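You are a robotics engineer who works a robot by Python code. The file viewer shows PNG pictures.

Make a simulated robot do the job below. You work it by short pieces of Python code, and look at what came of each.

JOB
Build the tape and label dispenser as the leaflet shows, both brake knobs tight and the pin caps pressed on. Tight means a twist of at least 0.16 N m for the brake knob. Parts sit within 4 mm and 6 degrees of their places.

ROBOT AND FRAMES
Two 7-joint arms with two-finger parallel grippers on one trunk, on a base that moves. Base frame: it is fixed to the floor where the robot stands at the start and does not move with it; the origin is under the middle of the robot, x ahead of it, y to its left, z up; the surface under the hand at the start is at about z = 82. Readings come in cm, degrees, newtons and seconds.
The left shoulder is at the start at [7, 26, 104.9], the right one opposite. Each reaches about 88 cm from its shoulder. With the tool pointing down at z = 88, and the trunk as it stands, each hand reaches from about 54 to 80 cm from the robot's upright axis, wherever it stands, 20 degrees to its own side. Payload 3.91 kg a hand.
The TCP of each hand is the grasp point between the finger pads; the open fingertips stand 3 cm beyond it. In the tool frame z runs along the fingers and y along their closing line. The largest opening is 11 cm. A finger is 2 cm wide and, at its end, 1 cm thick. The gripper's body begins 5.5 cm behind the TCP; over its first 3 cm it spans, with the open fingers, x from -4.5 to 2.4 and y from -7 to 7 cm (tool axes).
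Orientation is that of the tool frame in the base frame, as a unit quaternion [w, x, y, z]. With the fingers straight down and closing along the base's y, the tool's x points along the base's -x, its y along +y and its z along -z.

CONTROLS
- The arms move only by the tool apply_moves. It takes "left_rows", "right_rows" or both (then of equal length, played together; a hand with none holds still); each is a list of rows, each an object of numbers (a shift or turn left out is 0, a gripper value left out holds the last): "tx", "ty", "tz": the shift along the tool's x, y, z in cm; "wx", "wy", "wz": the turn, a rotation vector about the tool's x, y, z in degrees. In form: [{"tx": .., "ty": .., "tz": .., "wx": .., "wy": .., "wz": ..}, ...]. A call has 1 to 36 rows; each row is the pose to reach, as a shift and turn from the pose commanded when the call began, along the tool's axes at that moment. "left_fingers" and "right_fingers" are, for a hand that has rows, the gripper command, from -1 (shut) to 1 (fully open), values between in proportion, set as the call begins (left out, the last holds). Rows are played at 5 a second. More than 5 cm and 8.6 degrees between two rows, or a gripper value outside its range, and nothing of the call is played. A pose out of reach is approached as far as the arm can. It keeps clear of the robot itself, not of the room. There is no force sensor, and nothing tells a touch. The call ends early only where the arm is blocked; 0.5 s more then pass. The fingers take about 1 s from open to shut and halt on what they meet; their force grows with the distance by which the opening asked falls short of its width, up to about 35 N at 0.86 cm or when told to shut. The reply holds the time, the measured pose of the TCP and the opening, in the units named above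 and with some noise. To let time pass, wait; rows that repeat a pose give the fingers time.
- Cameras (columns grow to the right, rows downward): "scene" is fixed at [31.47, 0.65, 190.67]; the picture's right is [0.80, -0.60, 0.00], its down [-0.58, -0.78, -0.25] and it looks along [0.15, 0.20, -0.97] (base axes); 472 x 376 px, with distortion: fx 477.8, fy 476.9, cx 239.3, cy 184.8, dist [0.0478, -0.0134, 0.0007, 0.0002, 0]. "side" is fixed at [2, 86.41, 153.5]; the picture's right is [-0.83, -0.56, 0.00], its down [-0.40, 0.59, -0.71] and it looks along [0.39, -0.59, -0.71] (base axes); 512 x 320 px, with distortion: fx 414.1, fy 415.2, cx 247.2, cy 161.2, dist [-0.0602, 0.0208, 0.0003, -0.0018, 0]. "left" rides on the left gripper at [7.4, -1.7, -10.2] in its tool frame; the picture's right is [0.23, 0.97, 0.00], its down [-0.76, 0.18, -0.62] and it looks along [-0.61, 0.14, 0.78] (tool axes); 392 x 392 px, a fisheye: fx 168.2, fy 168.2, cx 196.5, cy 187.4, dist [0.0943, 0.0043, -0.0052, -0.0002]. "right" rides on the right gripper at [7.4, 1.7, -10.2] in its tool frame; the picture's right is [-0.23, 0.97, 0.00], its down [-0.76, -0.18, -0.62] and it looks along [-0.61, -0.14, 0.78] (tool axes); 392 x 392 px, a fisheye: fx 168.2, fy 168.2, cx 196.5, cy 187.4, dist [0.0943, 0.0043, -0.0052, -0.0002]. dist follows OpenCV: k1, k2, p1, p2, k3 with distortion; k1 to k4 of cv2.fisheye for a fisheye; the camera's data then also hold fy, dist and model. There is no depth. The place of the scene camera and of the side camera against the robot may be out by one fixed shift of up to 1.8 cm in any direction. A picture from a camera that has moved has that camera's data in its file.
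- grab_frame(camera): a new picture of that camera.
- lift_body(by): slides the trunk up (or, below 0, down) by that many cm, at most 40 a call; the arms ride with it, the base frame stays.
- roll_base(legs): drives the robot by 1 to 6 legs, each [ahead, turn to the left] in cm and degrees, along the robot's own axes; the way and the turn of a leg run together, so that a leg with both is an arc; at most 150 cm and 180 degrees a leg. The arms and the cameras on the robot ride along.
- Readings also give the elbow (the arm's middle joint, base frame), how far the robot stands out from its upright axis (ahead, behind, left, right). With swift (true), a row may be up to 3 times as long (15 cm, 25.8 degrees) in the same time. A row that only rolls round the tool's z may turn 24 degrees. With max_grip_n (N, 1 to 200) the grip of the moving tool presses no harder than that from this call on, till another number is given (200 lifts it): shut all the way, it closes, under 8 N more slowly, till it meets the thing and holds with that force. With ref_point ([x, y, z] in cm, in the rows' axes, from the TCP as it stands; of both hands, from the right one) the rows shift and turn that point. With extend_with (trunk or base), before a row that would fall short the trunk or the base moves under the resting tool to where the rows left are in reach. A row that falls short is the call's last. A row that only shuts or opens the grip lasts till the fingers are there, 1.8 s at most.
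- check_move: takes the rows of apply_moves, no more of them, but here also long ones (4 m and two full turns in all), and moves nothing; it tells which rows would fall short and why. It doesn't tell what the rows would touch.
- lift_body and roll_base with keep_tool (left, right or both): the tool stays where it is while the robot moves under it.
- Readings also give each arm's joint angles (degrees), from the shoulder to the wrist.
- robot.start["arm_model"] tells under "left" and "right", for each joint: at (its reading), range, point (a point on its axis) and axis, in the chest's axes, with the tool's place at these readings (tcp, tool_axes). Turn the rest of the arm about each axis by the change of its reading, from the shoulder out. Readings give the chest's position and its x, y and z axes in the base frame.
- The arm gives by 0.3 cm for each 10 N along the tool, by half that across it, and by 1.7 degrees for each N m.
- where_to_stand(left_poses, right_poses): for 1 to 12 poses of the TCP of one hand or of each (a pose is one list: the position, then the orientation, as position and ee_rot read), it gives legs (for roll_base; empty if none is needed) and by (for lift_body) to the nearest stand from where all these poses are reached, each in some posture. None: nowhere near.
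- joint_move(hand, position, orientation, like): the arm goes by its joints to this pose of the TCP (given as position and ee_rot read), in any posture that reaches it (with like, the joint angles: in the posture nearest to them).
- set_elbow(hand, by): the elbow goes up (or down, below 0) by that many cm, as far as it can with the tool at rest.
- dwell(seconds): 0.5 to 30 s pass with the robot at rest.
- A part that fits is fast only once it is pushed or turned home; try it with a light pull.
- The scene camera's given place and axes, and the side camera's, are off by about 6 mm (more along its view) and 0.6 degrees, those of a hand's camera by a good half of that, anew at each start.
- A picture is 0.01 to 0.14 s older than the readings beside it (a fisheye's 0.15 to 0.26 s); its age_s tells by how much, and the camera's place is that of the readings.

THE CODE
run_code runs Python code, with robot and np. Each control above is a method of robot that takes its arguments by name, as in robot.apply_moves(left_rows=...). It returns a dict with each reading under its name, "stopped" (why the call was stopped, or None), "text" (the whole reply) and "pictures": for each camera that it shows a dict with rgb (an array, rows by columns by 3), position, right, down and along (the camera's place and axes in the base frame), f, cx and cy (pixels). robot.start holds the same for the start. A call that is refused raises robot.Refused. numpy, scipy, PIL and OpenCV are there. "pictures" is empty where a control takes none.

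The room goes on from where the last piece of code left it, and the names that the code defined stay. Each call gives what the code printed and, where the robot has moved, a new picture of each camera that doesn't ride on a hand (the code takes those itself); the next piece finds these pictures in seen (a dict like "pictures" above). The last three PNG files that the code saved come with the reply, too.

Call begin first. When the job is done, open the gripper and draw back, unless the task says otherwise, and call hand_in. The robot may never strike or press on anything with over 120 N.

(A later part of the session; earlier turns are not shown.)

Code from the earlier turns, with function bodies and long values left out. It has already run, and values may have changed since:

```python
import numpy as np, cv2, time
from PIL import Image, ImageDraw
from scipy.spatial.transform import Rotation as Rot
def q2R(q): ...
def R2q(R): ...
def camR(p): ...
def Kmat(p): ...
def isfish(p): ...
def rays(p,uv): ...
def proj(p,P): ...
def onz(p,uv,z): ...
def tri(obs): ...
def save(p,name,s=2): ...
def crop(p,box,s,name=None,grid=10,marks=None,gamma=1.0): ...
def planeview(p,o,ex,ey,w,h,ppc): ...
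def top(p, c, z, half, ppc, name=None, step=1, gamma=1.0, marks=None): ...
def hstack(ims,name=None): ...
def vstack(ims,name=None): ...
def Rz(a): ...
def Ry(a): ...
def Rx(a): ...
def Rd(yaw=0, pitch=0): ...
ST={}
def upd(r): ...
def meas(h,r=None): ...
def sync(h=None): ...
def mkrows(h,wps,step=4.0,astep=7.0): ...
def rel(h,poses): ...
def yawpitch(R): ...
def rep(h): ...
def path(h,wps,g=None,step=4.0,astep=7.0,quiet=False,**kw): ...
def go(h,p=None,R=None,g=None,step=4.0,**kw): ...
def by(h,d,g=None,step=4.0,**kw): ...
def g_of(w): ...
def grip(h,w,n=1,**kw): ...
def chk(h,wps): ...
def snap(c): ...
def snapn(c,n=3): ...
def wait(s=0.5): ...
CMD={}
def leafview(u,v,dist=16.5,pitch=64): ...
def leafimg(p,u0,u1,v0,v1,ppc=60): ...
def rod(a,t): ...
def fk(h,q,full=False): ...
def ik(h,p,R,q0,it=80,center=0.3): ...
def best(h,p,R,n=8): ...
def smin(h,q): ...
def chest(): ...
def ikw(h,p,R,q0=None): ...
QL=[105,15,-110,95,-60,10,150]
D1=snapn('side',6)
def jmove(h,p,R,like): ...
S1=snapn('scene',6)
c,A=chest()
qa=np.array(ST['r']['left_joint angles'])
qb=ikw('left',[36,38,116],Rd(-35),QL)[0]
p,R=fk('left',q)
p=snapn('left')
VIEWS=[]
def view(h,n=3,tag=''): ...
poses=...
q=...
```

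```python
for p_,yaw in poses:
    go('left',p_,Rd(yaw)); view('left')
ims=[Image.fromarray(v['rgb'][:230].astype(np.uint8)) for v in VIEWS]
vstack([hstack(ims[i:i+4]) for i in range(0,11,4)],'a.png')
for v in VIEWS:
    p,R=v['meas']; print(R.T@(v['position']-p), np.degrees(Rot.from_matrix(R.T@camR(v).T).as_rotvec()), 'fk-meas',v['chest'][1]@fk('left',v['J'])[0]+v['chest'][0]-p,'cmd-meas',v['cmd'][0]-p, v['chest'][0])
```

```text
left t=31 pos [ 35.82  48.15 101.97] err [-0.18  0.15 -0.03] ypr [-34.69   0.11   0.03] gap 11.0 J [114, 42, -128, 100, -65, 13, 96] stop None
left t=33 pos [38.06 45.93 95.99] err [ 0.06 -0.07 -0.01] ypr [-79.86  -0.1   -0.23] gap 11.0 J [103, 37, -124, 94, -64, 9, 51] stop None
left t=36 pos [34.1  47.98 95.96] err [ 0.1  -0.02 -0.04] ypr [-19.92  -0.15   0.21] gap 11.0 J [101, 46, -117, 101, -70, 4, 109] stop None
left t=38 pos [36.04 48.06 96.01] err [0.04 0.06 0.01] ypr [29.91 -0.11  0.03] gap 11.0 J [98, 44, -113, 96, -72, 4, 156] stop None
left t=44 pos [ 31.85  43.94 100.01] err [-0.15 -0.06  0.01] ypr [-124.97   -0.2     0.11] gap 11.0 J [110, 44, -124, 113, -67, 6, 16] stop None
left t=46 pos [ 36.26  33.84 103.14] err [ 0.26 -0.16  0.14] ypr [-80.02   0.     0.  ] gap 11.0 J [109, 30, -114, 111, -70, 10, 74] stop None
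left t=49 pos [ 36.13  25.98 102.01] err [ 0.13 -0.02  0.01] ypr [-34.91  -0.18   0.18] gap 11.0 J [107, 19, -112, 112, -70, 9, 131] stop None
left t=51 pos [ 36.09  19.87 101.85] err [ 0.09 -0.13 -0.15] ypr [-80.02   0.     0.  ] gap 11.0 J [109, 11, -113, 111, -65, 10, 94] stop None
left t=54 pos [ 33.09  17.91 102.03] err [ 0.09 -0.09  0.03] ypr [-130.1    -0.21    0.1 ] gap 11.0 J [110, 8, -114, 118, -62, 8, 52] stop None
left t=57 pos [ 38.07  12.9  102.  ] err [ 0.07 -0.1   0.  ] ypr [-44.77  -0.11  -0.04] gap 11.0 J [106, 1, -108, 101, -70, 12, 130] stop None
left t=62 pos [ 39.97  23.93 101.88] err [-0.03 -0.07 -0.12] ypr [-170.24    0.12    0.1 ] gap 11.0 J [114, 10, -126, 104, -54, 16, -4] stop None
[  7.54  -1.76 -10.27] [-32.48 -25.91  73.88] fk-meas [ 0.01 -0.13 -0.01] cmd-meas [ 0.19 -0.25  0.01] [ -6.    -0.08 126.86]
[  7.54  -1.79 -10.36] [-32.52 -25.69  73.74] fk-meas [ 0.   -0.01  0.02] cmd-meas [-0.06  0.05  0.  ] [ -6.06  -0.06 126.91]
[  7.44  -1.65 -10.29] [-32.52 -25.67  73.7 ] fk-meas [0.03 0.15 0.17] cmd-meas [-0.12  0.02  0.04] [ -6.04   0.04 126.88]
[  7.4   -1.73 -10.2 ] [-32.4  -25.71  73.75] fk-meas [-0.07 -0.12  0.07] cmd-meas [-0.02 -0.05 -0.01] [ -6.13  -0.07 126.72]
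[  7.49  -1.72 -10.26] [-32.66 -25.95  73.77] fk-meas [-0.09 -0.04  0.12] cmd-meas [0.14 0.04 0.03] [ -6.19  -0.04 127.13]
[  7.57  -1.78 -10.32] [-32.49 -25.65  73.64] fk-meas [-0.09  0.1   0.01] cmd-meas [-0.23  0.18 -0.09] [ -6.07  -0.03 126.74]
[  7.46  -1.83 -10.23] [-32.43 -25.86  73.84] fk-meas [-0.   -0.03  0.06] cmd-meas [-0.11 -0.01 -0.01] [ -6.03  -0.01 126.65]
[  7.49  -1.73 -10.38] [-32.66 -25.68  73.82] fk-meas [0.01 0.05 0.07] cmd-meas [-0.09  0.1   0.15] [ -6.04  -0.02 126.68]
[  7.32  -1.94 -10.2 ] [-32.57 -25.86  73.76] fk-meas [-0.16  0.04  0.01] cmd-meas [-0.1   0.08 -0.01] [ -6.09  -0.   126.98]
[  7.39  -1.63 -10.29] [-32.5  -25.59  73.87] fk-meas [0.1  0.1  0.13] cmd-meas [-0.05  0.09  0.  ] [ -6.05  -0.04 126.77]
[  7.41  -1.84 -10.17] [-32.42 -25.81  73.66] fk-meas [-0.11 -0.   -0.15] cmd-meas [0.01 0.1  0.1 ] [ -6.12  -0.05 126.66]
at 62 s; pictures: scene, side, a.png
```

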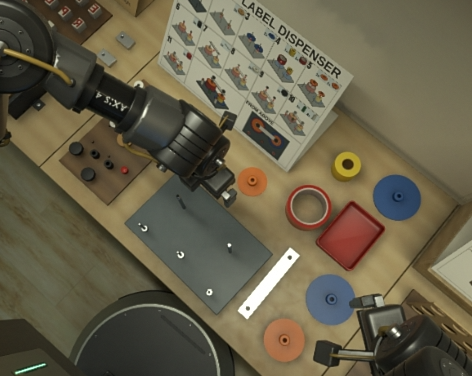

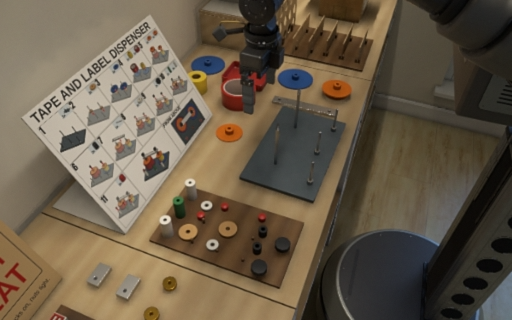

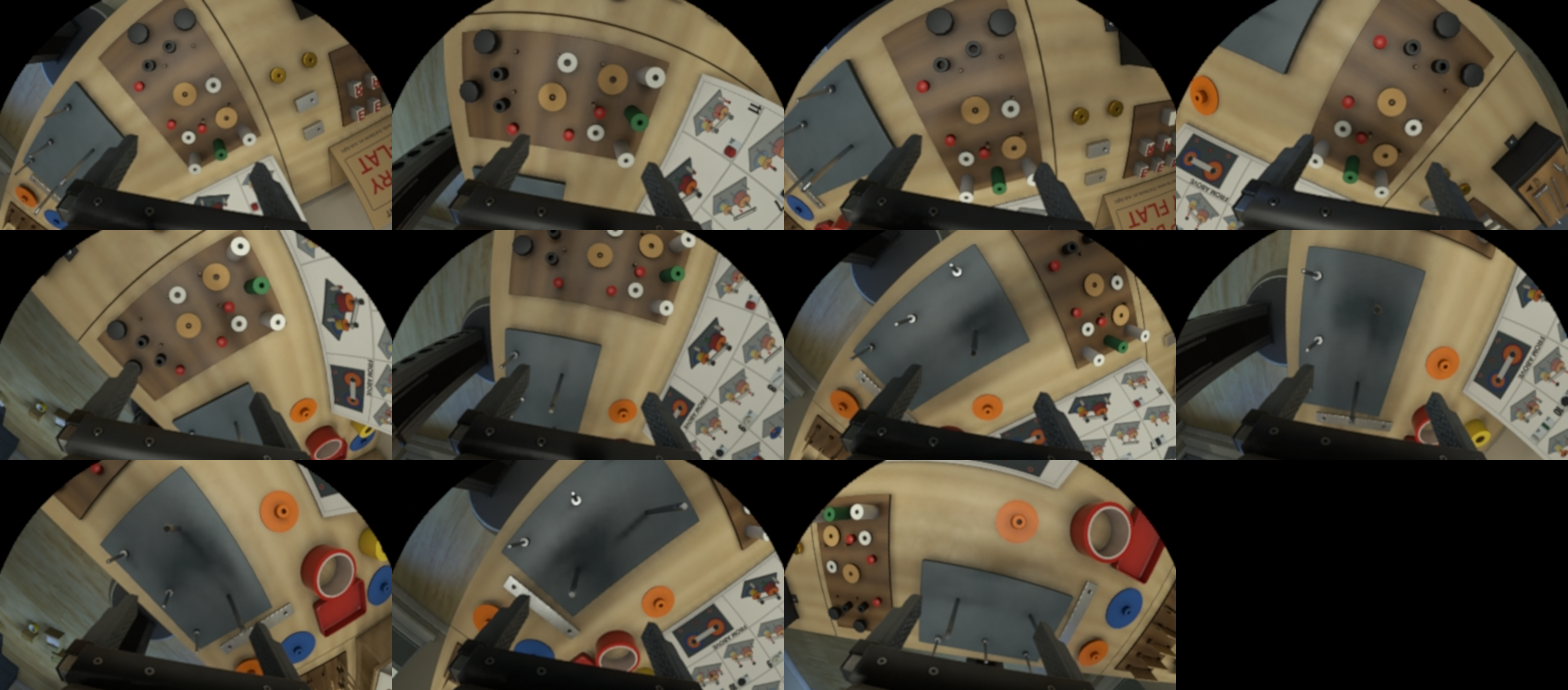

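```python
hstack([top(VIEWS[i],(34,49),84,(15,9),36,step=2) for i in (1,2)],'a.png')
crop(VIEWS[1],(55,10,295,190),6,'b.png',gamma=0.7)
crop(D1,(140,165,310,290),8,'c.png',gamma=0.7)
```

```text
at 62 s; pictures: a.png, b.png, c.png
```

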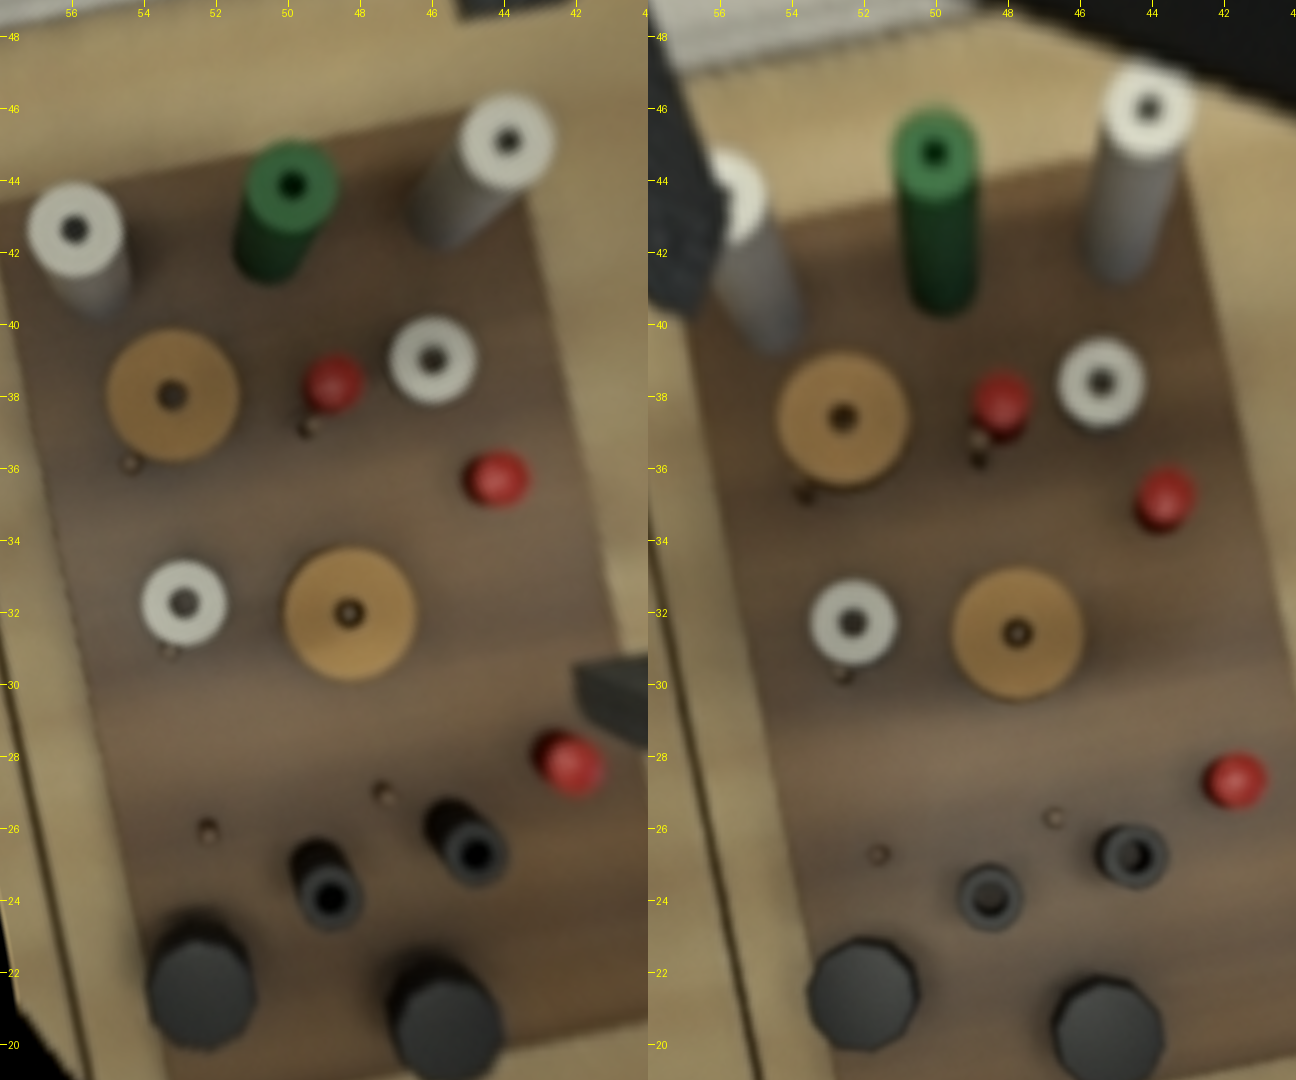

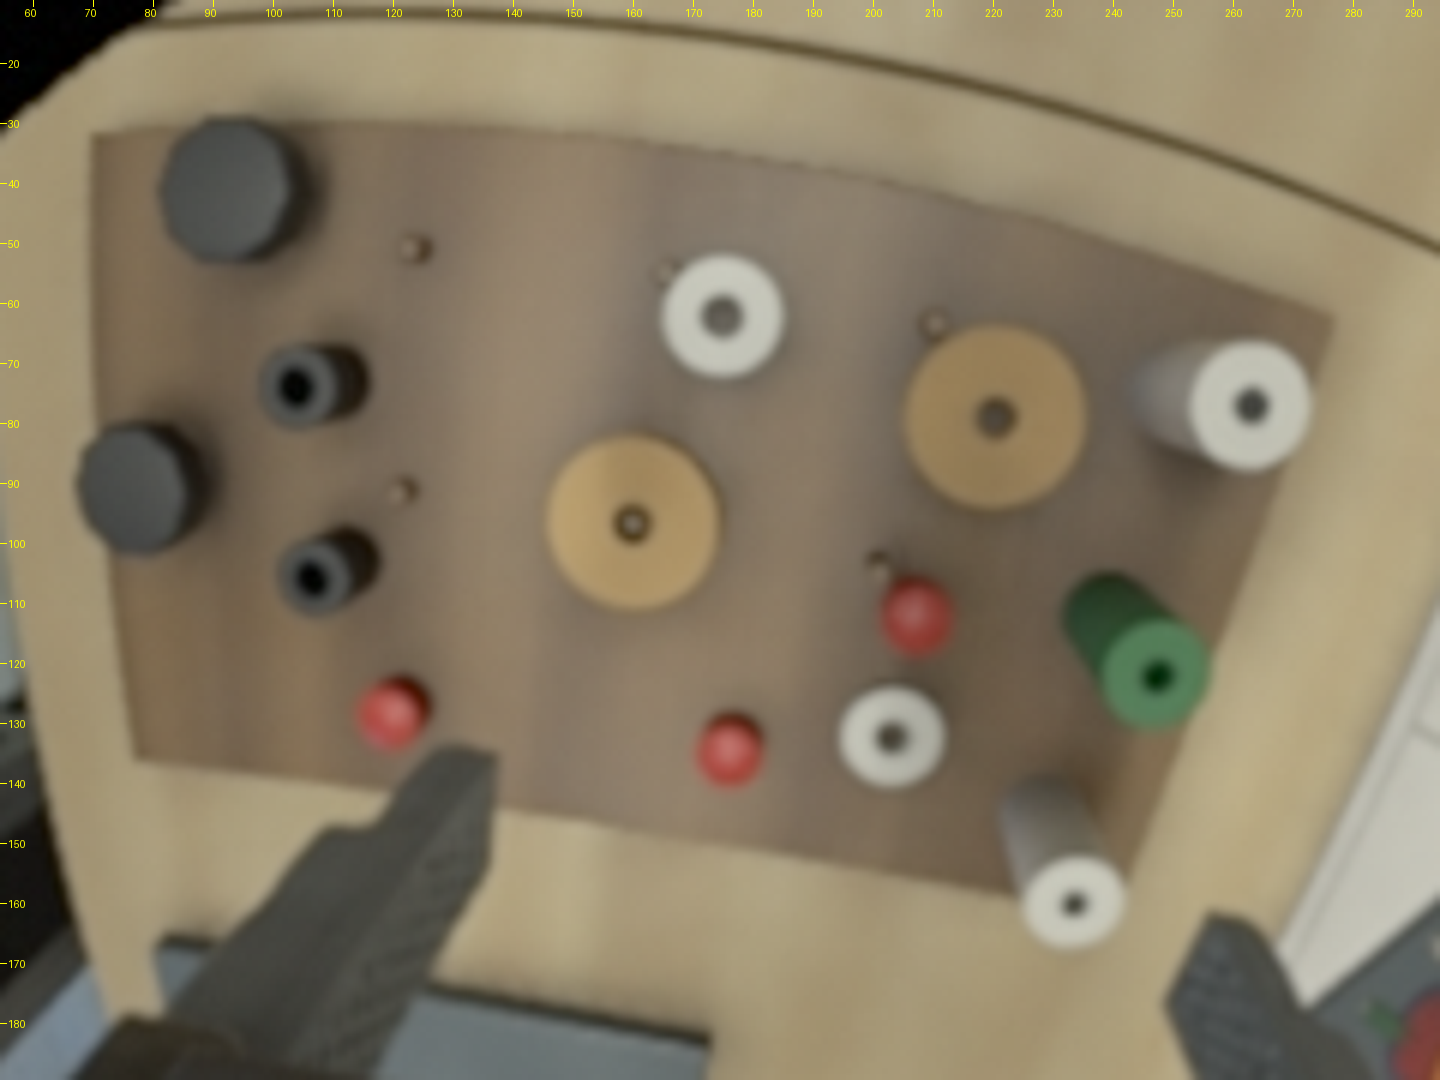

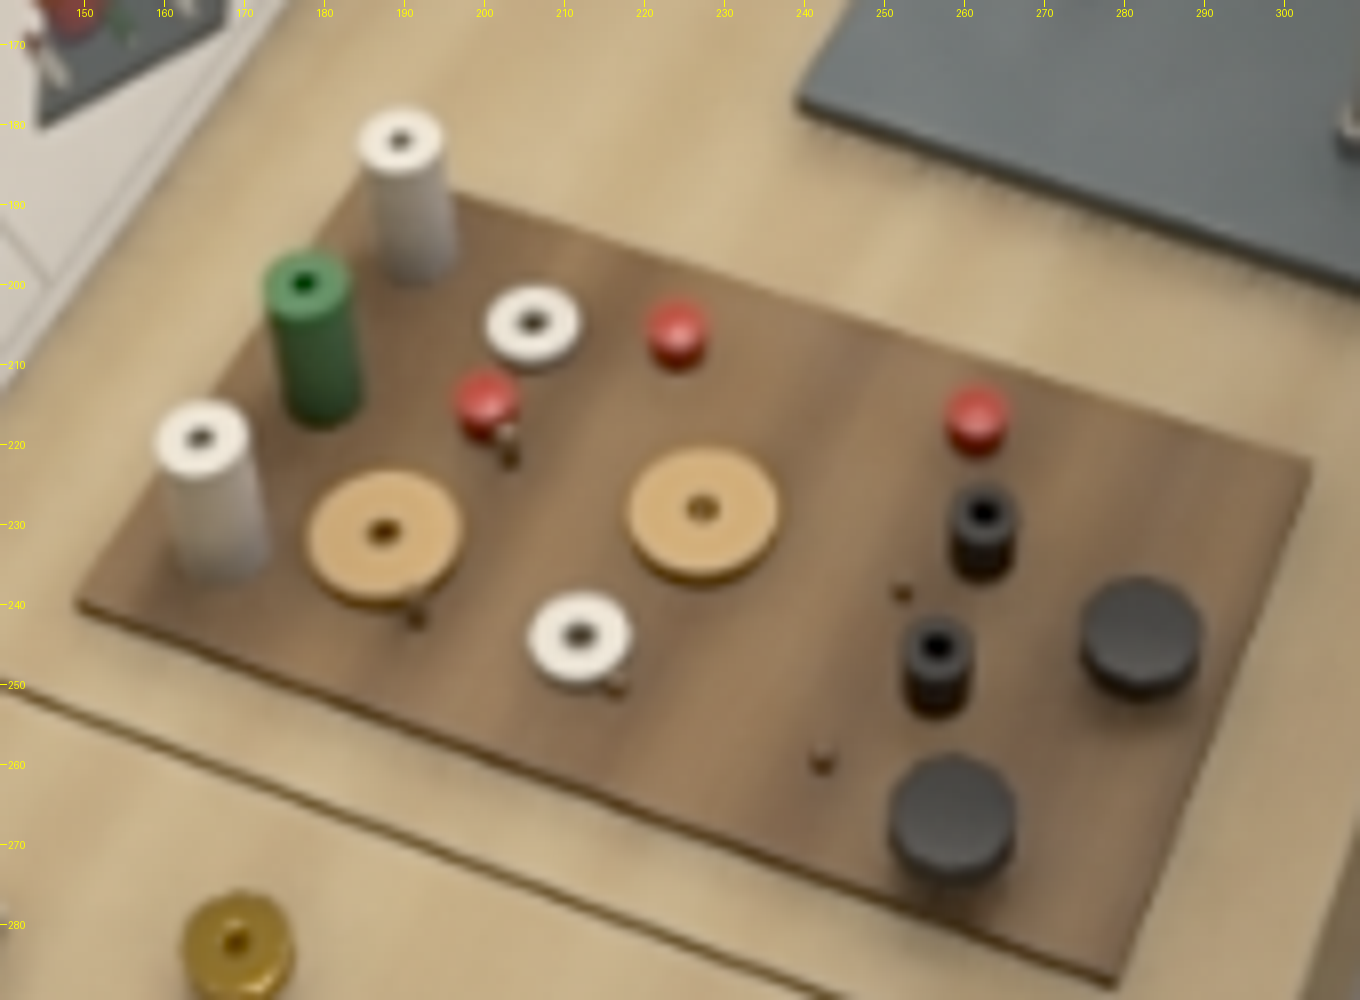

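```python
lib4=r'''
from scipy.ndimage import map_coordinates, gaussian_filter
from scipy.optimize import least_squares, minimize
def samp(p,P,ch=None):
    uv=proj(p,P.reshape(-1,3))
    if ch is None: ch=np.array([1,1,1])/3
    a=p['rgb']@np.array(ch,float)
    return map_coordinates(a,[uv[:,1],uv[:,0]],order=1,mode='nearest').reshape(P.shape[:-1])
def ring(c,rs,th):
    P=np.zeros((len(rs),len(th),3)); P[...,0]=c[0]+np.outer(rs,np.cos(th)); P[...,1]=c[1]+np.outer(rs,np.sin(th)); P[...,2]=c[2]; return P
def findhole(p,c,rh,ro,search=0.8,ch=None):
    # dark hole of radius rh in a brighter face of radius ro
    c=np.array(c,float); ppc=30; half=search+ro+0.3
    a=planeview(p,[c[0]-half,c[1]-half,c[2]],[1,0,0],[0,1,0],2*half,2*half,ppc)@(np.array([1,1,1])/3 if ch is None else np.array(ch))
    n=int(ro*ppc); yy,xx=np.mgrid[-n:n+1,-n:n+1]/ppc; rr=np.hypot(xx,yy)
    T=1/(1+np.exp(-(rr-rh)/0.06)); M=(rr<=ro).astype(np.float32)
    res=cv2.matchTemplate(a.astype(np.float32),T.astype(np.float32),cv2.TM_CCOEFF_NORMED,mask=M); res[~np.isfinite(res)]=-1
    j,i=np.unravel_index(res.argmax(),res.shape); sc=res[j,i]
    dx=dy=0
    if 0<i<res.shape[1]-1 and 0<j<res.shape[0]-1:
        dx=0.5*(res[j,i-1]-res[j,i+1])/(res[j,i-1]-2*sc+res[j,i+1]); dy=0.5*(res[j-1,i]-res[j+1,i])/(res[j-1,i]-2*sc+res[j+1,i])
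    return np.array([c[0]-half+(i+dx+n+.5)/ppc,c[1]-half+(j+dy+n+.5)/ppc,c[2]]),float(sc)
def fitcirc(p,c,r,win=0.3,angs=None,ch=None,sign=0,fixr=False,it=3,ret=False):
    c=np.array(c,float); th=np.radians(np.arange(0,360,5) if angs is None else np.array(angs,float)); r=float(r)
    for k in range(it):
        rs=r+np.linspace(-win,win,41); P=ring(c,rs,th)
        if ch is None and sign==0:
            G=np.sqrt(sum(np.gradient(gaussian_filter(samp(p,P,e),(2,0),mode='nearest'),axis=0)**2 for e in np.eye(3)))
        else:
            G=np.gradient(gaussian_filter(samp(p,P,ch),(2,0),mode='nearest'),axis=0); G=np.abs(G) if sign==0 else np.clip(-sign*G,0,None)
        W=np.clip(G-0.6*G.max(0),0,None); re=(W*rs[:,None]).sum(0)/(W.sum(0)+1e-9); w=G.max(0); ok=w>0.15*np.median(w)+1e-6
        pts=(c[:2]+re[:,None]*np.c_[np.cos(th),np.sin(th)])[ok]
        f=lambda x:(np.linalg.norm(pts-x[:2],axis=1)-(r if fixr else x[2]))
        s=least_squares(f,[c[0],c[1],r],loss='cauchy',f_scale=0.025); c[:2]=s.x[:2]
        if not fixr: r=s.x[2]
        win=max(win*0.75,0.15)
    e=float(np.median(np.abs(s.fun)))
    return (c,r,e,pts) if ret else (c,r,e)
def camfrom(p,P,R,mount):
    q=dict(p); t,Rc=mount; M=R@Rc
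    q['position']=P+R@t; q['right'],q['down'],q['along']=M[:,0],M[:,1],M[:,2]; return q
def nominal(h):
    s=1 if h=='left' else -1
    v=[x for x in VIEWS if x['h']==h]
    Rc=Rot.from_matrix([x['meas'][1].T@camR(x).T for x in v]).mean().as_matrix() if v else None
    return np.array([7.4,-1.7*s,-10.2]),Rc
'''
open('lib4.py','w').write(lib4); exec(lib4)
F={'cork1':([31.7,48.0,83.3],.43,1.2),'cork2':([37.8,52.9,83.3],.43,1.2),'ww1':([32,52.6,83.5],.42,.9),'ww2':([38.7,45.7,83.5],.42,.9),
   'rw1':([41.5,55,87.8],.3,.85),'rg':([42.4,49.8,87.8],.3,.85),'rw2':([43.4,45,87.8],.3,.85),'sp1':([24.3,48.6,85],.42,.7),'sp2':([25.4,44.8,85],.42,.7),
   'os':([50,21.6,84.3],.42,.8)}
OBS={}
for k,(c,rh,ro) in F.items():
    s=''
    for i,v in enumerate(VIEWS):
        uv=proj(v,c)[0]
        if np.hypot(*(uv-[196,187]))>185 or uv[1]>195 or uv[1]<8: continue
        x,sc=findhole(v,c,rh,ro,0.9)
        if sc>0.85: OBS[k,i]=proj(v,x)[0]; s+=' %d:(%.2f,%.2f|%.2f)'%(i,x[0],x[1],sc)
    ob=[(VIEWS[i],uv) for (kk,i),uv in OBS.items() if kk==k]
    print(k,s); 
    if len(ob)>1: print('   ',tri(ob))
```

```text
cork1  0:(31.52,47.81|0.96) 1:(31.86,48.14|0.94) 2:(31.54,47.69|0.97) 3:(31.69,47.41|0.97) 4:(32.20,47.98|0.98) 5:(31.95,48.02|0.97) 6:(31.73,47.63|0.98) 10:(32.66,47.67|0.98)
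    (array([31.87, 47.9 , 82.59]), [0.328, 0.134, 0.306, 0.376, 0.261, 0.284, 0.174, 0.524])
cork2  0:(37.74,52.90|0.99) 1:(38.10,53.22|0.99) 2:(37.73,52.69|0.99) 3:(37.88,52.38|0.98) 4:(38.44,53.05|0.94) 5:(38.24,53.11|0.99) 6:(37.94,52.60|0.98) 10:(38.87,52.78|0.98)
    (array([38.3 , 53.13, 82.45]), [0.321, 0.134, 0.323, 0.376, 0.249, 0.309, 0.182, 0.487])
ww1  0:(31.75,52.56|0.99) 1:(32.18,52.88|1.00) 2:(31.81,52.38|0.99) 3:(31.99,52.02|0.99) 4:(32.52,52.73|1.00) 10:(33.04,52.24|0.98)
    (array([32.17, 52.76, 82.28]), [0.32, 0.184, 0.215, 0.252, 0.247, 0.568])
ww2  0:(38.66,45.43|0.98) 1:(39.10,45.82|0.97) 2:(38.63,45.32|0.99) 3:(38.84,44.98|0.98) 4:(39.41,45.61|0.98) 5:(39.20,45.57|0.99) 6:(38.88,45.02|0.98) 10:(39.88,45.15|0.94)
    (array([39.31, 45.42, 82.57]), [0.353, 0.105, 0.307, 0.36, 0.26, 0.303, 0.164, 0.464])
rw1  0:(40.83,55.10|0.99) 1:(41.33,55.43|1.00) 4:(41.67,55.22|1.00)
    (array([42.79, 55.88, 83.87]), [0.129, 0.131, 0.118])
rg  0:(41.85,50.05|0.97) 1:(42.34,50.42|0.99) 2:(41.65,49.86|0.99) 3:(41.94,49.42|0.98) 4:(42.70,50.18|1.00) 5:(42.48,50.04|0.99) 6:(42.07,49.26|0.97)
    (array([42.79, 50.12, 86.58]), [0.275, 0.128, 0.234, 0.256, 0.326, 0.341, 0.161])
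rw2  0:(42.91,45.02|0.98) 1:(43.36,45.44|0.99) 3:(42.99,44.54|0.86) 4:(43.73,45.17|1.00) 5:(43.51,44.98|0.99) 6:(43.10,44.24|0.99) 10:(44.41,44.39|0.99)
    (array([43.95, 44.93, 86.62]), [0.379, 0.055, 0.304, 0.243, 0.234, 0.175, 0.428])
sp1  0:(23.93,48.60|0.93) 1:(24.52,48.98|1.00) 2:(24.05,48.48|0.89) 3:(24.28,48.12|0.98) 4:(24.81,48.80|0.98) 10:(25.48,47.98|0.89)
    (array([24.  , 48.64, 83.66]), [0.338, 0.163, 0.218, 0.22, 0.262, 0.565])
sp2  0:(25.11,44.68|0.94) 1:(25.68,45.12|0.99) 2:(25.23,44.57|0.89) 3:(25.36,44.26|0.88) 4:(25.97,44.96|0.98) 5:(25.67,44.78|0.96)
    (array([25.2 , 44.55, 83.78]), [0.281, 0.126, 0.231, 0.247, 0.338, 0.418])
os  7:(49.37,22.54|0.98) 8:(49.72,22.35|0.99) 9:(49.11,21.94|0.98) 10:(50.39,22.36|0.99)
    (array([50.57, 22.18, 82.26]), [0.037, 0.115, 0.209, 0.169])
at 62 s; pictures: none, as the robot has not moved
```

```python
def vpose(v,src):
    h=v['h']
    if src=='cmd': return v['cmd']
    if src=='meas': return v['meas']
    if src=='fk':
        p,R=fk(h,v['J']); A=v['chest'][1]; u,s,vt=np.linalg.svd(A@R); return A@p+v['chest'][0],u@vt
    if src=='cam':
        t,Rc=NOM[h]; R=camR(v).T@Rc.T; return v['position']-R@t,R
    if src=='avg':
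        L=[vpose(v,s) for s in('cmd','meas','cam','fk')]; return np.mean([l[0] for l in L],0),Rot.from_matrix([l[1] for l in L]).mean().as_matrix()
NOM={'left':nominal('left')}
def bundle(h,OBS,F,src,sp=None,sr=0.15,verbose=True):
    keys=sorted({k for k,i in OBS}); vs=sorted({i for k,i in OBS}); base={i:vpose(VIEWS[i],src) for i in vs}
    x0=np.r_[np.zeros(6),np.concatenate([F[k][0] for k in keys]),np.zeros(6*len(vs) if sp else 0)]; n=6+3*len(keys)
    idx={i:[keys.index(k) for k,j in OBS if j==i] for i in vs}; uvs={i:np.array([uv for (k,j),uv in OBS.items() if j==i]) for i in vs}
    def mount(x): return NOM[h][0]+x[:3], Rot.from_rotvec(np.radians(x[3:6])).as_matrix()@NOM[h][1]
    def f(x):
        X=x[6:n].reshape(-1,3); out=[]; m=mount(x)
        for a,i in enumerate(vs):
            P,R=base[i]
            if sp:
                d=x[n+6*a:n+6*a+6]; P=P+d[:3]; R=Rot.from_rotvec(np.radians(d[3:])).as_matrix()@R
            out.append(((proj(camfrom(VIEWS[i],P,R,m),X[idx[i]])-uvs[i])/0.12).ravel())
        out.append(x[:3]/0.4); out.append(x[3:6]/0.5)
        if sp: out.append((x[n:].reshape(-1,6)/np.r_[[sp]*3,[sr]*3]).ravel())
        return np.concatenate(out)
    s=least_squares(f,x0,loss='soft_l1',f_scale=2.0); x=s.x; N=2*len(OBS)
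    cov=np.linalg.inv(s.jac.T@s.jac)
    print(src,'rms px %.3f'%(0.12*np.sqrt(np.mean(s.fun[:N]**2))),'mount',x[:6],'+-',np.sqrt(np.diag(cov))[:6])
    pts={k:x[6+3*j:9+3*j] for j,k in enumerate(keys)}
    d=x[n:].reshape(-1,6) if sp else None
    if sp: print('  pose corr rms',np.sqrt((d**2).mean(0)))
    return mount(x),pts,(dict(zip(vs,d)) if sp else None)
for src in ('cmd','meas','cam','fk','avg'): m,pts,_=bundle('left',OBS,F,src)
for src in ('cmd','meas','cam','avg'): m,pts,d=bundle('left',OBS,F,src,0.08)
for k in pts: print(k,pts[k])
for i in d: print(i,d[i])
```

```text
cmd rms px 0.606 mount [-0.46 -0.17 -0.   -0.49  0.03 -0.22] +- [0.04 0.03 0.4  0.04 0.09 0.03]
meas rms px 0.438 mount [-0.02 -0.05 -0.48 -0.03 -0.68 -0.43] +- [0.03 0.02 0.47 0.03 0.05 0.02]
cam rms px 0.304 mount [-0.12 -0.16  0.35 -0.36 -0.58 -0.51] +- [0.03 0.02 0.43 0.03 0.07 0.02]
fk rms px 0.348 mount [-0.24 -0.01  0.09  0.1  -0.22 -0.42] +- [0.03 0.02 0.39 0.03 0.06 0.03]
avg rms px 0.281 mount [-0.26 -0.07  0.17 -0.15 -0.25 -0.4 ] +- [0.03 0.02 0.4  0.03 0.05 0.02]
cmd rms px 0.087 mount [-0.17 -0.09 -0.   -0.3  -0.55 -0.25] +- [0.07 0.06 0.4  0.11 0.11 0.2 ]
  pose corr rms [0.06 0.08 0.06 0.08 0.12 0.08]
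meas rms px 0.082 mount [-0.02 -0.15 -0.01 -0.21 -0.75 -0.52] +- [0.07 0.06 0.4  0.11 0.11 0.19]
  pose corr rms [0.03 0.06 0.05 0.08 0.08 0.08]
cam rms px 0.083 mount [-0.03 -0.08  0.01 -0.21 -0.71 -0.47] +- [0.06 0.06 0.4  0.11 0.11 0.19]
  pose corr rms [0.04 0.04 0.05 0.08 0.07 0.05]
avg rms px 0.082 mount [-0.07 -0.12 -0.01 -0.21 -0.66 -0.43] +- [0.06 0.06 0.4  0.11 0.11 0.19]
  pose corr rms [0.01 0.04 0.04 0.07 0.07 0.03]
cork1 [31.98 47.59 83.08]
cork2 [38.24 52.74 83.06]
os [50.2  22.04 83.04]
rg [42.72 49.91 87.07]
rw1 [41.66 55.12 86.94]
rw2 [43.84 44.75 87.08]
sp1 [24.31 48.33 84.26]
sp2 [25.54 44.35 84.35]
ww1 [32.25 52.38 83.06]
ww2 [39.3  45.21 83.1 ]
0 [-0.02  0.09 -0.09 -0.04  0.   -0.02]
1 [ 0.02 -0.05  0.01 -0.12  0.18 -0.02]
2 [ 0.01  0.05  0.01  0.05 -0.09 -0.  ]
3 [ 0.01 -0.07 -0.03  0.18 -0.02  0.05]
4 [-0.01 -0.02 -0.03 -0.04 -0.01 -0.02]
5 [ 0.02 -0.02  0.09  0.05  0.04 -0.  ]
6 [-0.01 -0.04  0.04  0.04  0.03 -0.04]
7 [ 0.    0.01 -0.    0.01 -0.    0.  ]
8 [ 0.    0.01 -0.    0.02 -0.    0.02]
9 [-0.01  0.   -0.    0.    0.01  0.  ]
10 [-0.02  0.03 -0.   -0.01 -0.11  0.07]
at 62 s; pictures: none, as the robot has not moved
```

```python
MOUNT={'left':m}
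def cam(v,src='avg'):
    P,R=v['pose'] if 'pose' in v else vpose(v,src); return camfrom(v,P,R,MOUNT[v['h']])
for i in d:
    P,R=vpose(VIEWS[i],'avg'); VIEWS[i]['pose']=(P+d[i][:3],Rot.from_rotvec(np.radians(d[i][3:])).as_matrix()@R)
ims=[]
for i in (5,6,7,8,9,10):
    c=cam(VIEWS[i]); uv=proj(c,[34.2,26.2,94.8])[0]; ims.append(crop(c,(uv[0]-20,uv[1]-20,uv[0]+20,uv[1]+20),6,marks=[uv],gamma=0.6))
ims2=[]
for i in (7,8,9,10):
    c=cam(VIEWS[i]); uv=proj(c,[36.8,11.9,94.8])[0]; ims2.append(crop(c,(uv[0]-20,uv[1]-20,uv[0]+20,uv[1]+20),6,marks=[uv],gamma=0.6))
vstack([hstack(ims),hstack(ims2)],'a.png')
path('left',[([34.2,26,102],Rd(-79))],g=g_of(7))
go('left',[34.2,26.2,93.5]); v=view('left',4); crop(cam(v),(70,0,330,230),5,'b.png',gamma=0.6)
```

```text
left t=65 pos [ 34.15  25.89 102.08] err [-0.05 -0.11  0.08] ypr [-78.8   -0.07   0.09] gap 7.02 J [112, 19, -119, 117, -62, 9, 92] stop None
left t=66 pos [34.02 26.19 93.7 ] err [-0.18 -0.01  0.2 ] ypr [-78.97  -0.07   0.09] gap 7.02 J [102, 17, -123, 113, -59, -1, 88] stop None
at 67 s; pictures: scene, side, a.png, b.png
```

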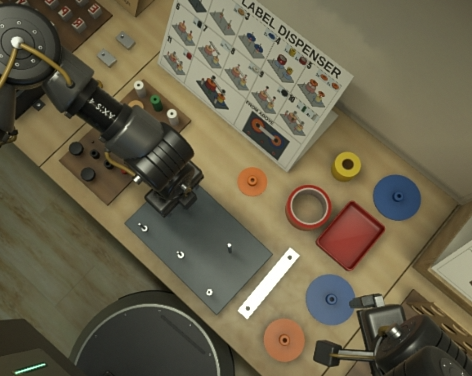

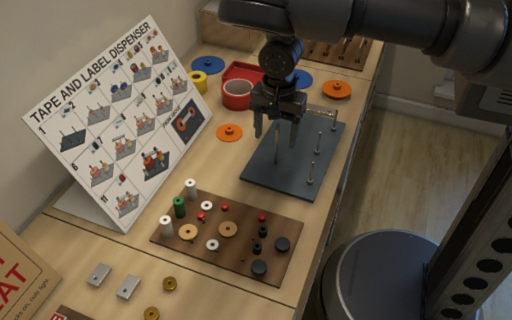

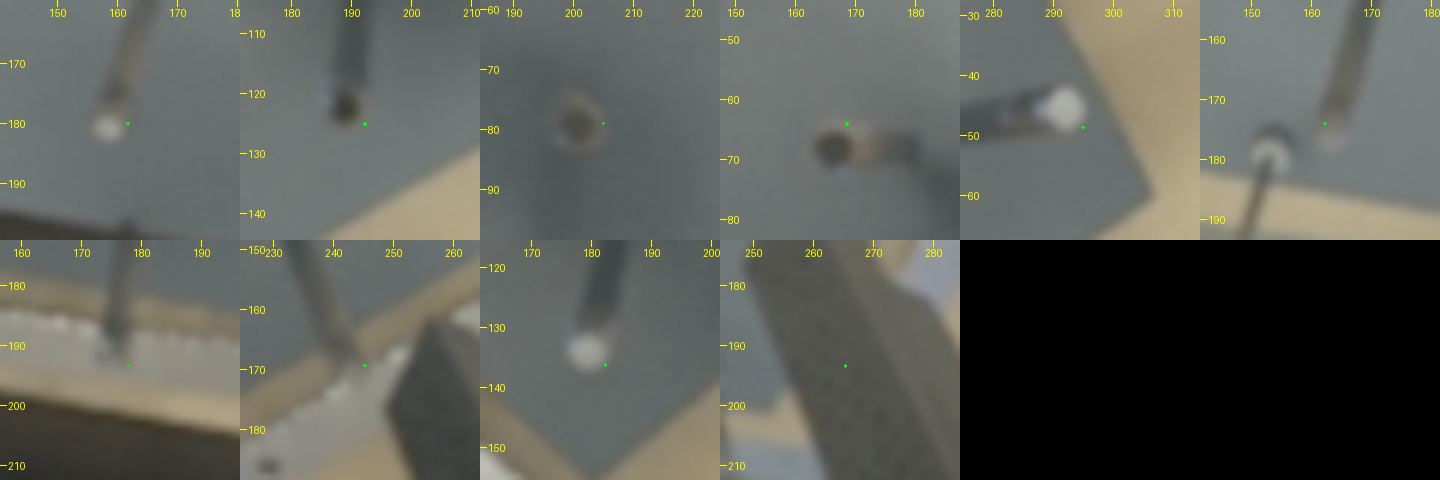

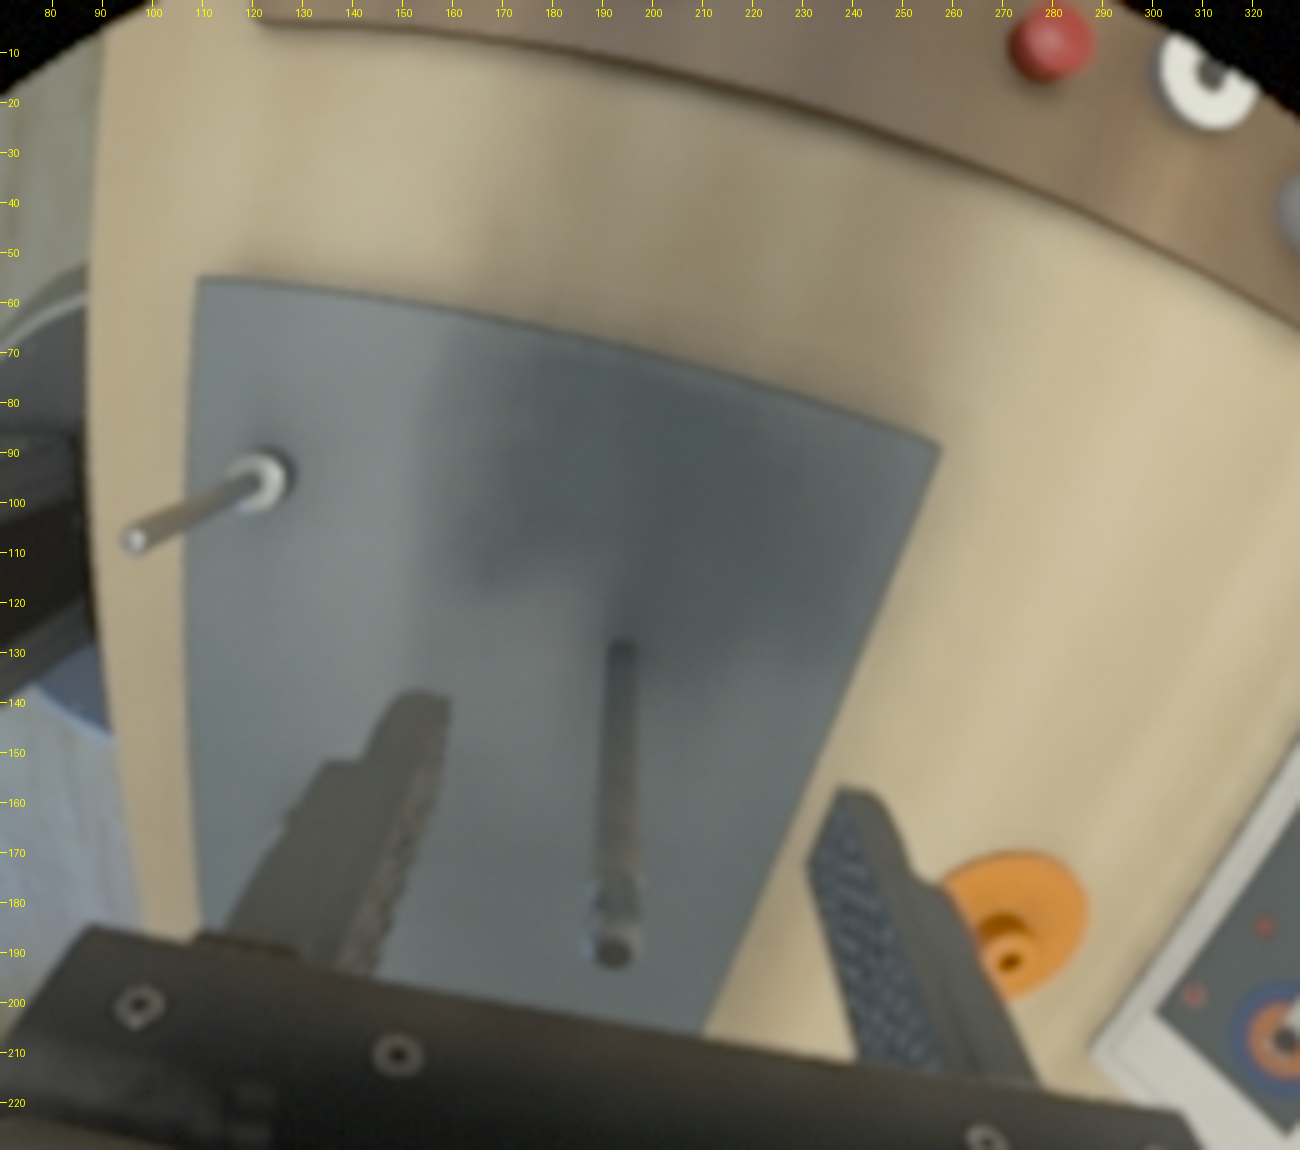

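```python
def toolcam(v): return camfrom(v,np.zeros(3),np.eye(3),MOUNT[v['h']])
tc=toolcam(v)
hstack([Image.fromarray((255*(planeview(tc,[3,s*3.51,-4],[-1,0,0],[0,0,1],6,9,80)/255)**0.55).astype(np.uint8)) for s in (1,-1)],'a.png')
wp=[([34.4,26,101],Rd(-79)),([34.4,26,98],Rd(-20)),([34.4,26,98],Rd(-150)),([34,24,101],Rd(-79,-25)),([33,24,101],Rd(-100,25)),([36.8,11.7,101],Rd(-79)),([36.8,11.7,94],Rd(-79)),([36.8,11.7,99],Rd(-35)),([36.8,11.7,99],Rd(-150)),([30,16,101],Rd(-150)),([30,24,101],Rd(-170))]
for p_,R in wp:
    q,e,mg=ikw('left',p_,R); print(p_,q.round(),round(e,2),round(mg))
```

```text
[34.4, 26, 101] [ 107.   20. -114.  116.  -67.    7.   90.] 0.0 17
[34.4, 26, 98] [ 102.   20. -113.  115.  -69.    3.  147.] 0.0 15
[34.4, 26, 98] [ 103.   20. -115.  115.  -67.    3.   18.] 0.0 17
[34, 24, 101] [ 113.   -5. -126.  109.  -73.   17.  100.] 0.0 11
[33, 24, 101] [  95.   35. -101.  115.  -60.   14.   58.] 0.0 24
[36.8, 11.7, 101] [ 107.   -1. -111.  104.  -65.   11.  100.] 0.0 19
[36.8, 11.7, 94] [  97.   -2. -113.  100.  -66.    3.   97.] 0.0 18
[36.8, 11.7, 99] [ 102.   -1. -110.  103.  -68.    8.  143.] 0.0 16
[36.8, 11.7, 99] [ 104.   -2. -112.  103.  -65.    9.   29.] 0.0 19
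[30, 16, 101] [ 108.    6. -112.  123.  -64.    5.   39.] 0.0 20
[30, 24, 101] [ 108.   19. -114.  126.  -66.    4.   10.] 0.0 18
at 67 s; pictures: a.png
```

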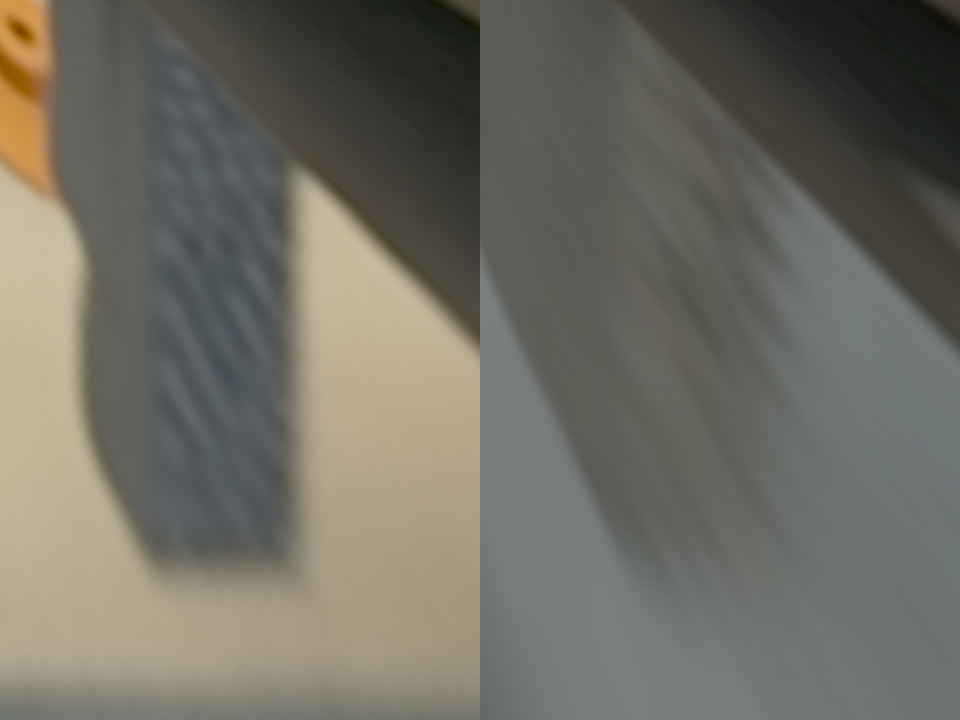

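```python
for p_,R in wp:
    go('left',p_,R,step=3); view('left')
ims=[Image.fromarray(v['rgb'][:230].astype(np.uint8)) for v in VIEWS[11:]]
vstack([hstack(ims[i:i+4]) for i in range(0,12,4)],'a.png'); print(len(VIEWS))
```

```text
left t=68 pos [ 34.61  26.1  100.97] err [ 0.21  0.1  -0.03] ypr [-78.97  -0.15   0.18] gap 7.02 J [111, 19, -119, 116, -62, 8, 91] stop None
left t=71 pos [34.46 26.18 97.87] err [ 0.06  0.18 -0.13] ypr [-19.81   0.     0.  ] gap 7.02 J [105, 19, -117, 115, -64, 4, 148] stop None
left t=75 pos [34.45 25.95 98.05] err [ 0.05 -0.05  0.05] ypr [-149.98   -0.06   -0.22] gap 7.02 J [110, 16, -126, 116, -56, 5, 20] stop None
left t=78 pos [ 34.01  24.   101.17] err [0.01 0.   0.17] ypr [-78.72 -25.23  -0.22] gap 7.02 J [114, -5, -127, 108, -72, 17, 100] stop None
left t=81 pos [ 33.05  24.04 101.02] err [0.05 0.04 0.02] ypr [-100.01   24.92    0.22] gap 7.02 J [106, 32, -119, 116, -44, 17, 60] stop None
left t=83 pos [ 36.84  11.82 100.92] err [ 0.04  0.12 -0.08] ypr [-78.97   0.18   0.15] gap 7.02 J [110, -3, -116, 105, -59, 13, 102] stop None
left t=85 pos [36.91 11.72 93.9 ] err [ 0.11  0.02 -0.1 ] ypr [-78.88  -0.07   0.09] gap 7.02 J [102, -5, -122, 101, -56, 6, 100] stop None
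left t=87 pos [36.76 11.8  99.09] err [-0.04  0.1   0.09] ypr [-34.69   0.08   0.14] gap 7.02 J [104, -2, -112, 103, -65, 9, 144] stop None
left t=91 pos [36.78 11.57 98.75] err [-0.02 -0.13 -0.25] ypr [-150.34   -0.06   -0.22] gap 7.02 J [113, -6, -125, 104, -49, 14, 34] stop None
left t=93 pos [ 30.02  16.23 101.15] err [0.02 0.23 0.15] ypr [-150.09   -0.11    0.03] gap 7.02 J [118, 2, -124, 124, -49, 7, 41] stop None
left t=95 pos [ 30.05  24.1  100.97] err [ 0.05  0.1  -0.03] ypr [-170.13    0.22   -0.13] gap 7.02 J [117, 14, -127, 126, -52, 5, 10] stop None
23
at 95 s; pictures: scene, side, a.png
```

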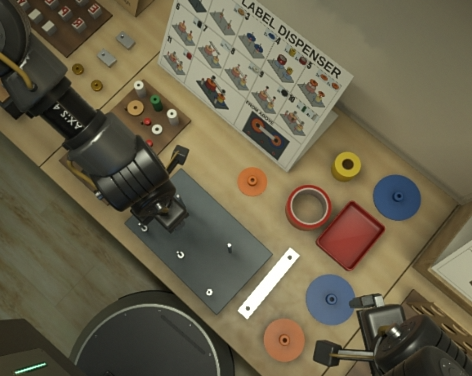

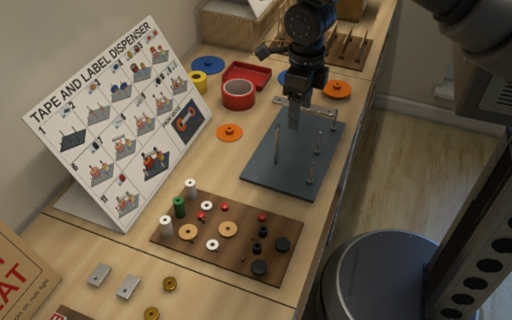

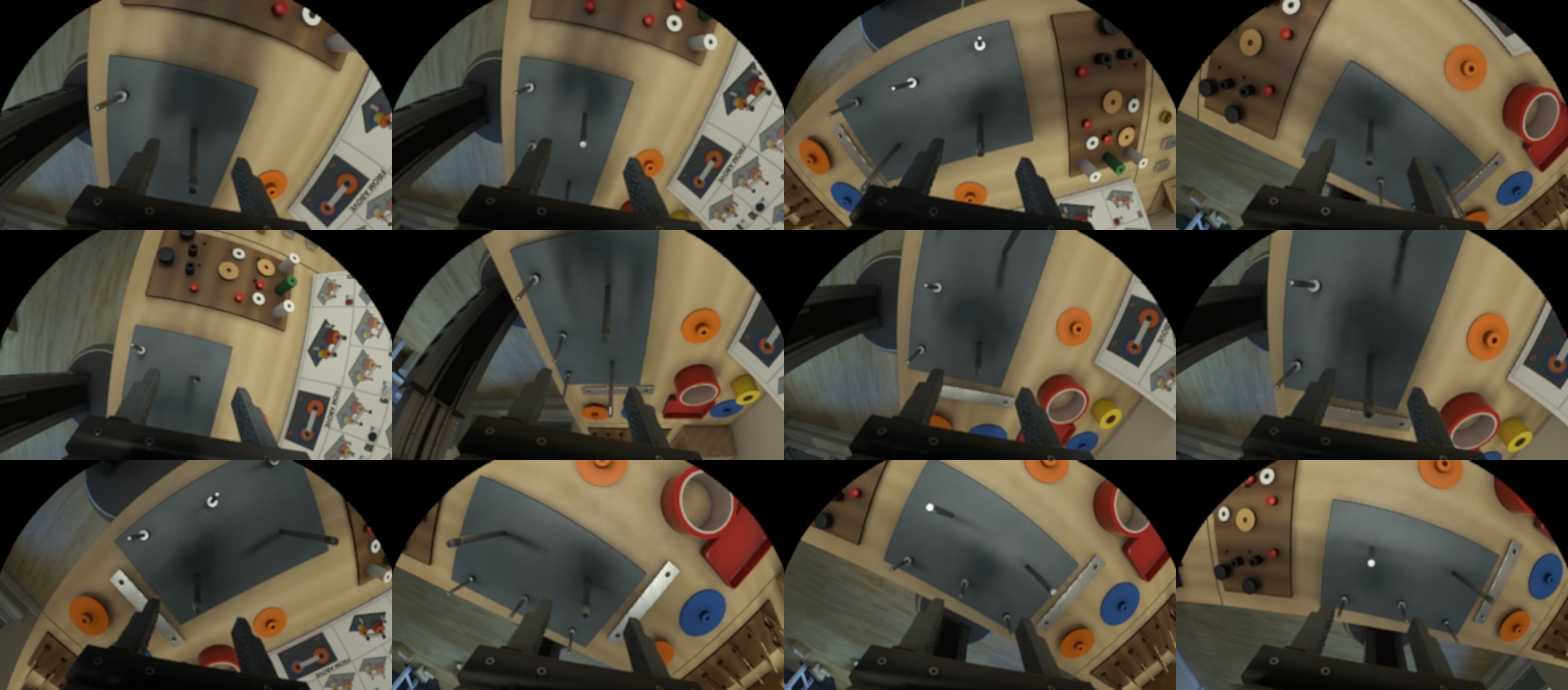

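```python
lib5=r'''
def plate_frame(PL):
    a=np.radians(PL[2]); return np.array([PL[0],PL[1],0.]),np.array([np.cos(a),np.sin(a),0]),np.array([-np.sin(a),np.cos(a),0])
def plate_edges(PL):
    # PL: cx,cy,ang,halfu,halfv,ztop,thick
    c,eu,ev=plate_frame(PL)
    return [(c+eu*PL[3],eu,ev,PL[4]),(c-eu*PL[3],-eu,ev,PL[4]),(c+ev*PL[4],ev,eu,PL[3]),(c-ev*PL[4],-ev,eu,PL[3])]
def inview(uv,m=188): return (np.hypot(uv[:,0]-196,uv[:,1]-196)<m+6)&(uv[:,1]>6)&(uv[:,0]>6)&(uv[:,0]<385)&(uv[:,1]<215)
def det_edges(c,PL,win=4.0):
    a=c['rgb']; out=[]
    ch=a[...,0]-a[...,2]; gr=a[...,0]-a[...,1]; lum=a.mean(2)
    for e,(m,n,t,hl) in enumerate(plate_edges(PL)):
        off=(c['position']-m)@n; low=off>0
        z=PL[5]-(PL[6] if low else 0)
        s=np.arange(-hl+0.6,hl-0.59,0.4); P=m+np.outer(s,t)+[0,0,z]
        uv=proj(c,P); tt=proj(c,P+t*0.05)-uv; tt/=np.linalg.norm(tt,axis=1)[:,None]; nn=np.c_[-tt[:,1],tt[:,0]]
        sg=np.sign(((proj(c,P+n*0.05)-uv)*nn).sum(1)); nn*=sg[:,None]
        k=np.arange(-win-2,win+2.01,0.25); ok=inview(uv)
        for j in np.where(ok)[0]:
            q=uv[j]+k[:,None]*nn[j]
            f=lambda im: np.mean([map_coordinates(im,[q[:,1]+d*tt[j,1],q[:,0]+d*tt[j,0]],order=1,mode='nearest') for d in(-1,0,1)],0)
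            pr=f(ch); L=f(lum); G=f(gr)
            g=np.gradient(gaussian_filter(pr,2)); i=8+np.argmax(g[8:-8]); lo,hi=max(i-10,0),min(i+10,len(k)-1)
            if not(pr[lo]/L[lo]<0.02 and pr[lo]/L[lo]>-0.4 and 0.28<pr[hi]/L[hi]<0.75 and G[hi]/L[hi]<0.25 and L[hi]>50 and G[lo]<1): continue
            w=np.clip(g[lo:hi+1]-0.3*g[i],0,None); x=(w*k[lo:hi+1]).sum()/w.sum()
            out.append((e,low,*(uv[j]+x*nn[j])))
    return np.array(out).reshape(-1,4)
def edge_res(c,PL,E):
    if len(E)==0: return np.zeros(0)
    d=rays(c,E[:,2:4]); ed=plate_edges(PL); r=np.zeros(len(E))
    for e,(m,n,t,hl) in enumerate(ed):
        for low in (0,1):
            s=(E[:,0]==e)&(E[:,1]==low)
            if s.any():
                N=np.cross(m+[0,0,PL[5]-PL[6]*low]-c['position'],t); N/=np.linalg.norm(N); N*=np.sign(N@n+1e-9)
                r[s]=d[s]@N*175
    return r
def pert(pose,d): return pose[0]+d[:3],Rot.from_rotvec(np.radians(d[3:6])).as_matrix()@pose[1]
def localize(v,PL=None,sp=0.06,sr=0.08,pts=None,win=4,verbose=True,base=None):
    PL=PLATE if PL is None else PL; base=base or vpose(v,'avg'); d=np.zeros(6); m=MOUNT[v['h']]
    for it in range(2):
        E=det_edges(camfrom(v,*pert(base,d),m),PL,win if it==0 else 2.5)
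        def f(x):
            c=camfrom(v,*pert(base,x),m); o=[edge_res(c,PL,E)/0.35]
            if pts: o+=[(proj(c,X)[0]-uv)/0.15 for X,uv in pts]
            return np.concatenate(o)
        def rho(x):
            r=f(x); return np.r_[np.sign(r)*np.sqrt(2*np.log1p(r**2/2*1.0)),x/np.r_[[sp]*3,[sr]*3]]
        s=least_squares(rho,d); d=s.x
    v['pose']=pert(base,d); v['E']=E; r=edge_res(cam(v),PL,E)
    if verbose: print('loc n',[int((E[:,0]==e).sum()) for e in range(4)],'med|r| %.2f'%(np.median(np.abs(r)) if len(r) else -1),'d',d,'tcp',v['pose'][0],'true-cmd',v['pose'][0]-v['cmd'][0])
    return v['pose']
'''
open('lib5.py','w').write(lib5); exec(lib5)
c=cam(VIEWS[10]); top(c,(33,19),82.5,(14,19),34,'a.png',step=2)
```

```text
at 95 s; pictures: a.png
```

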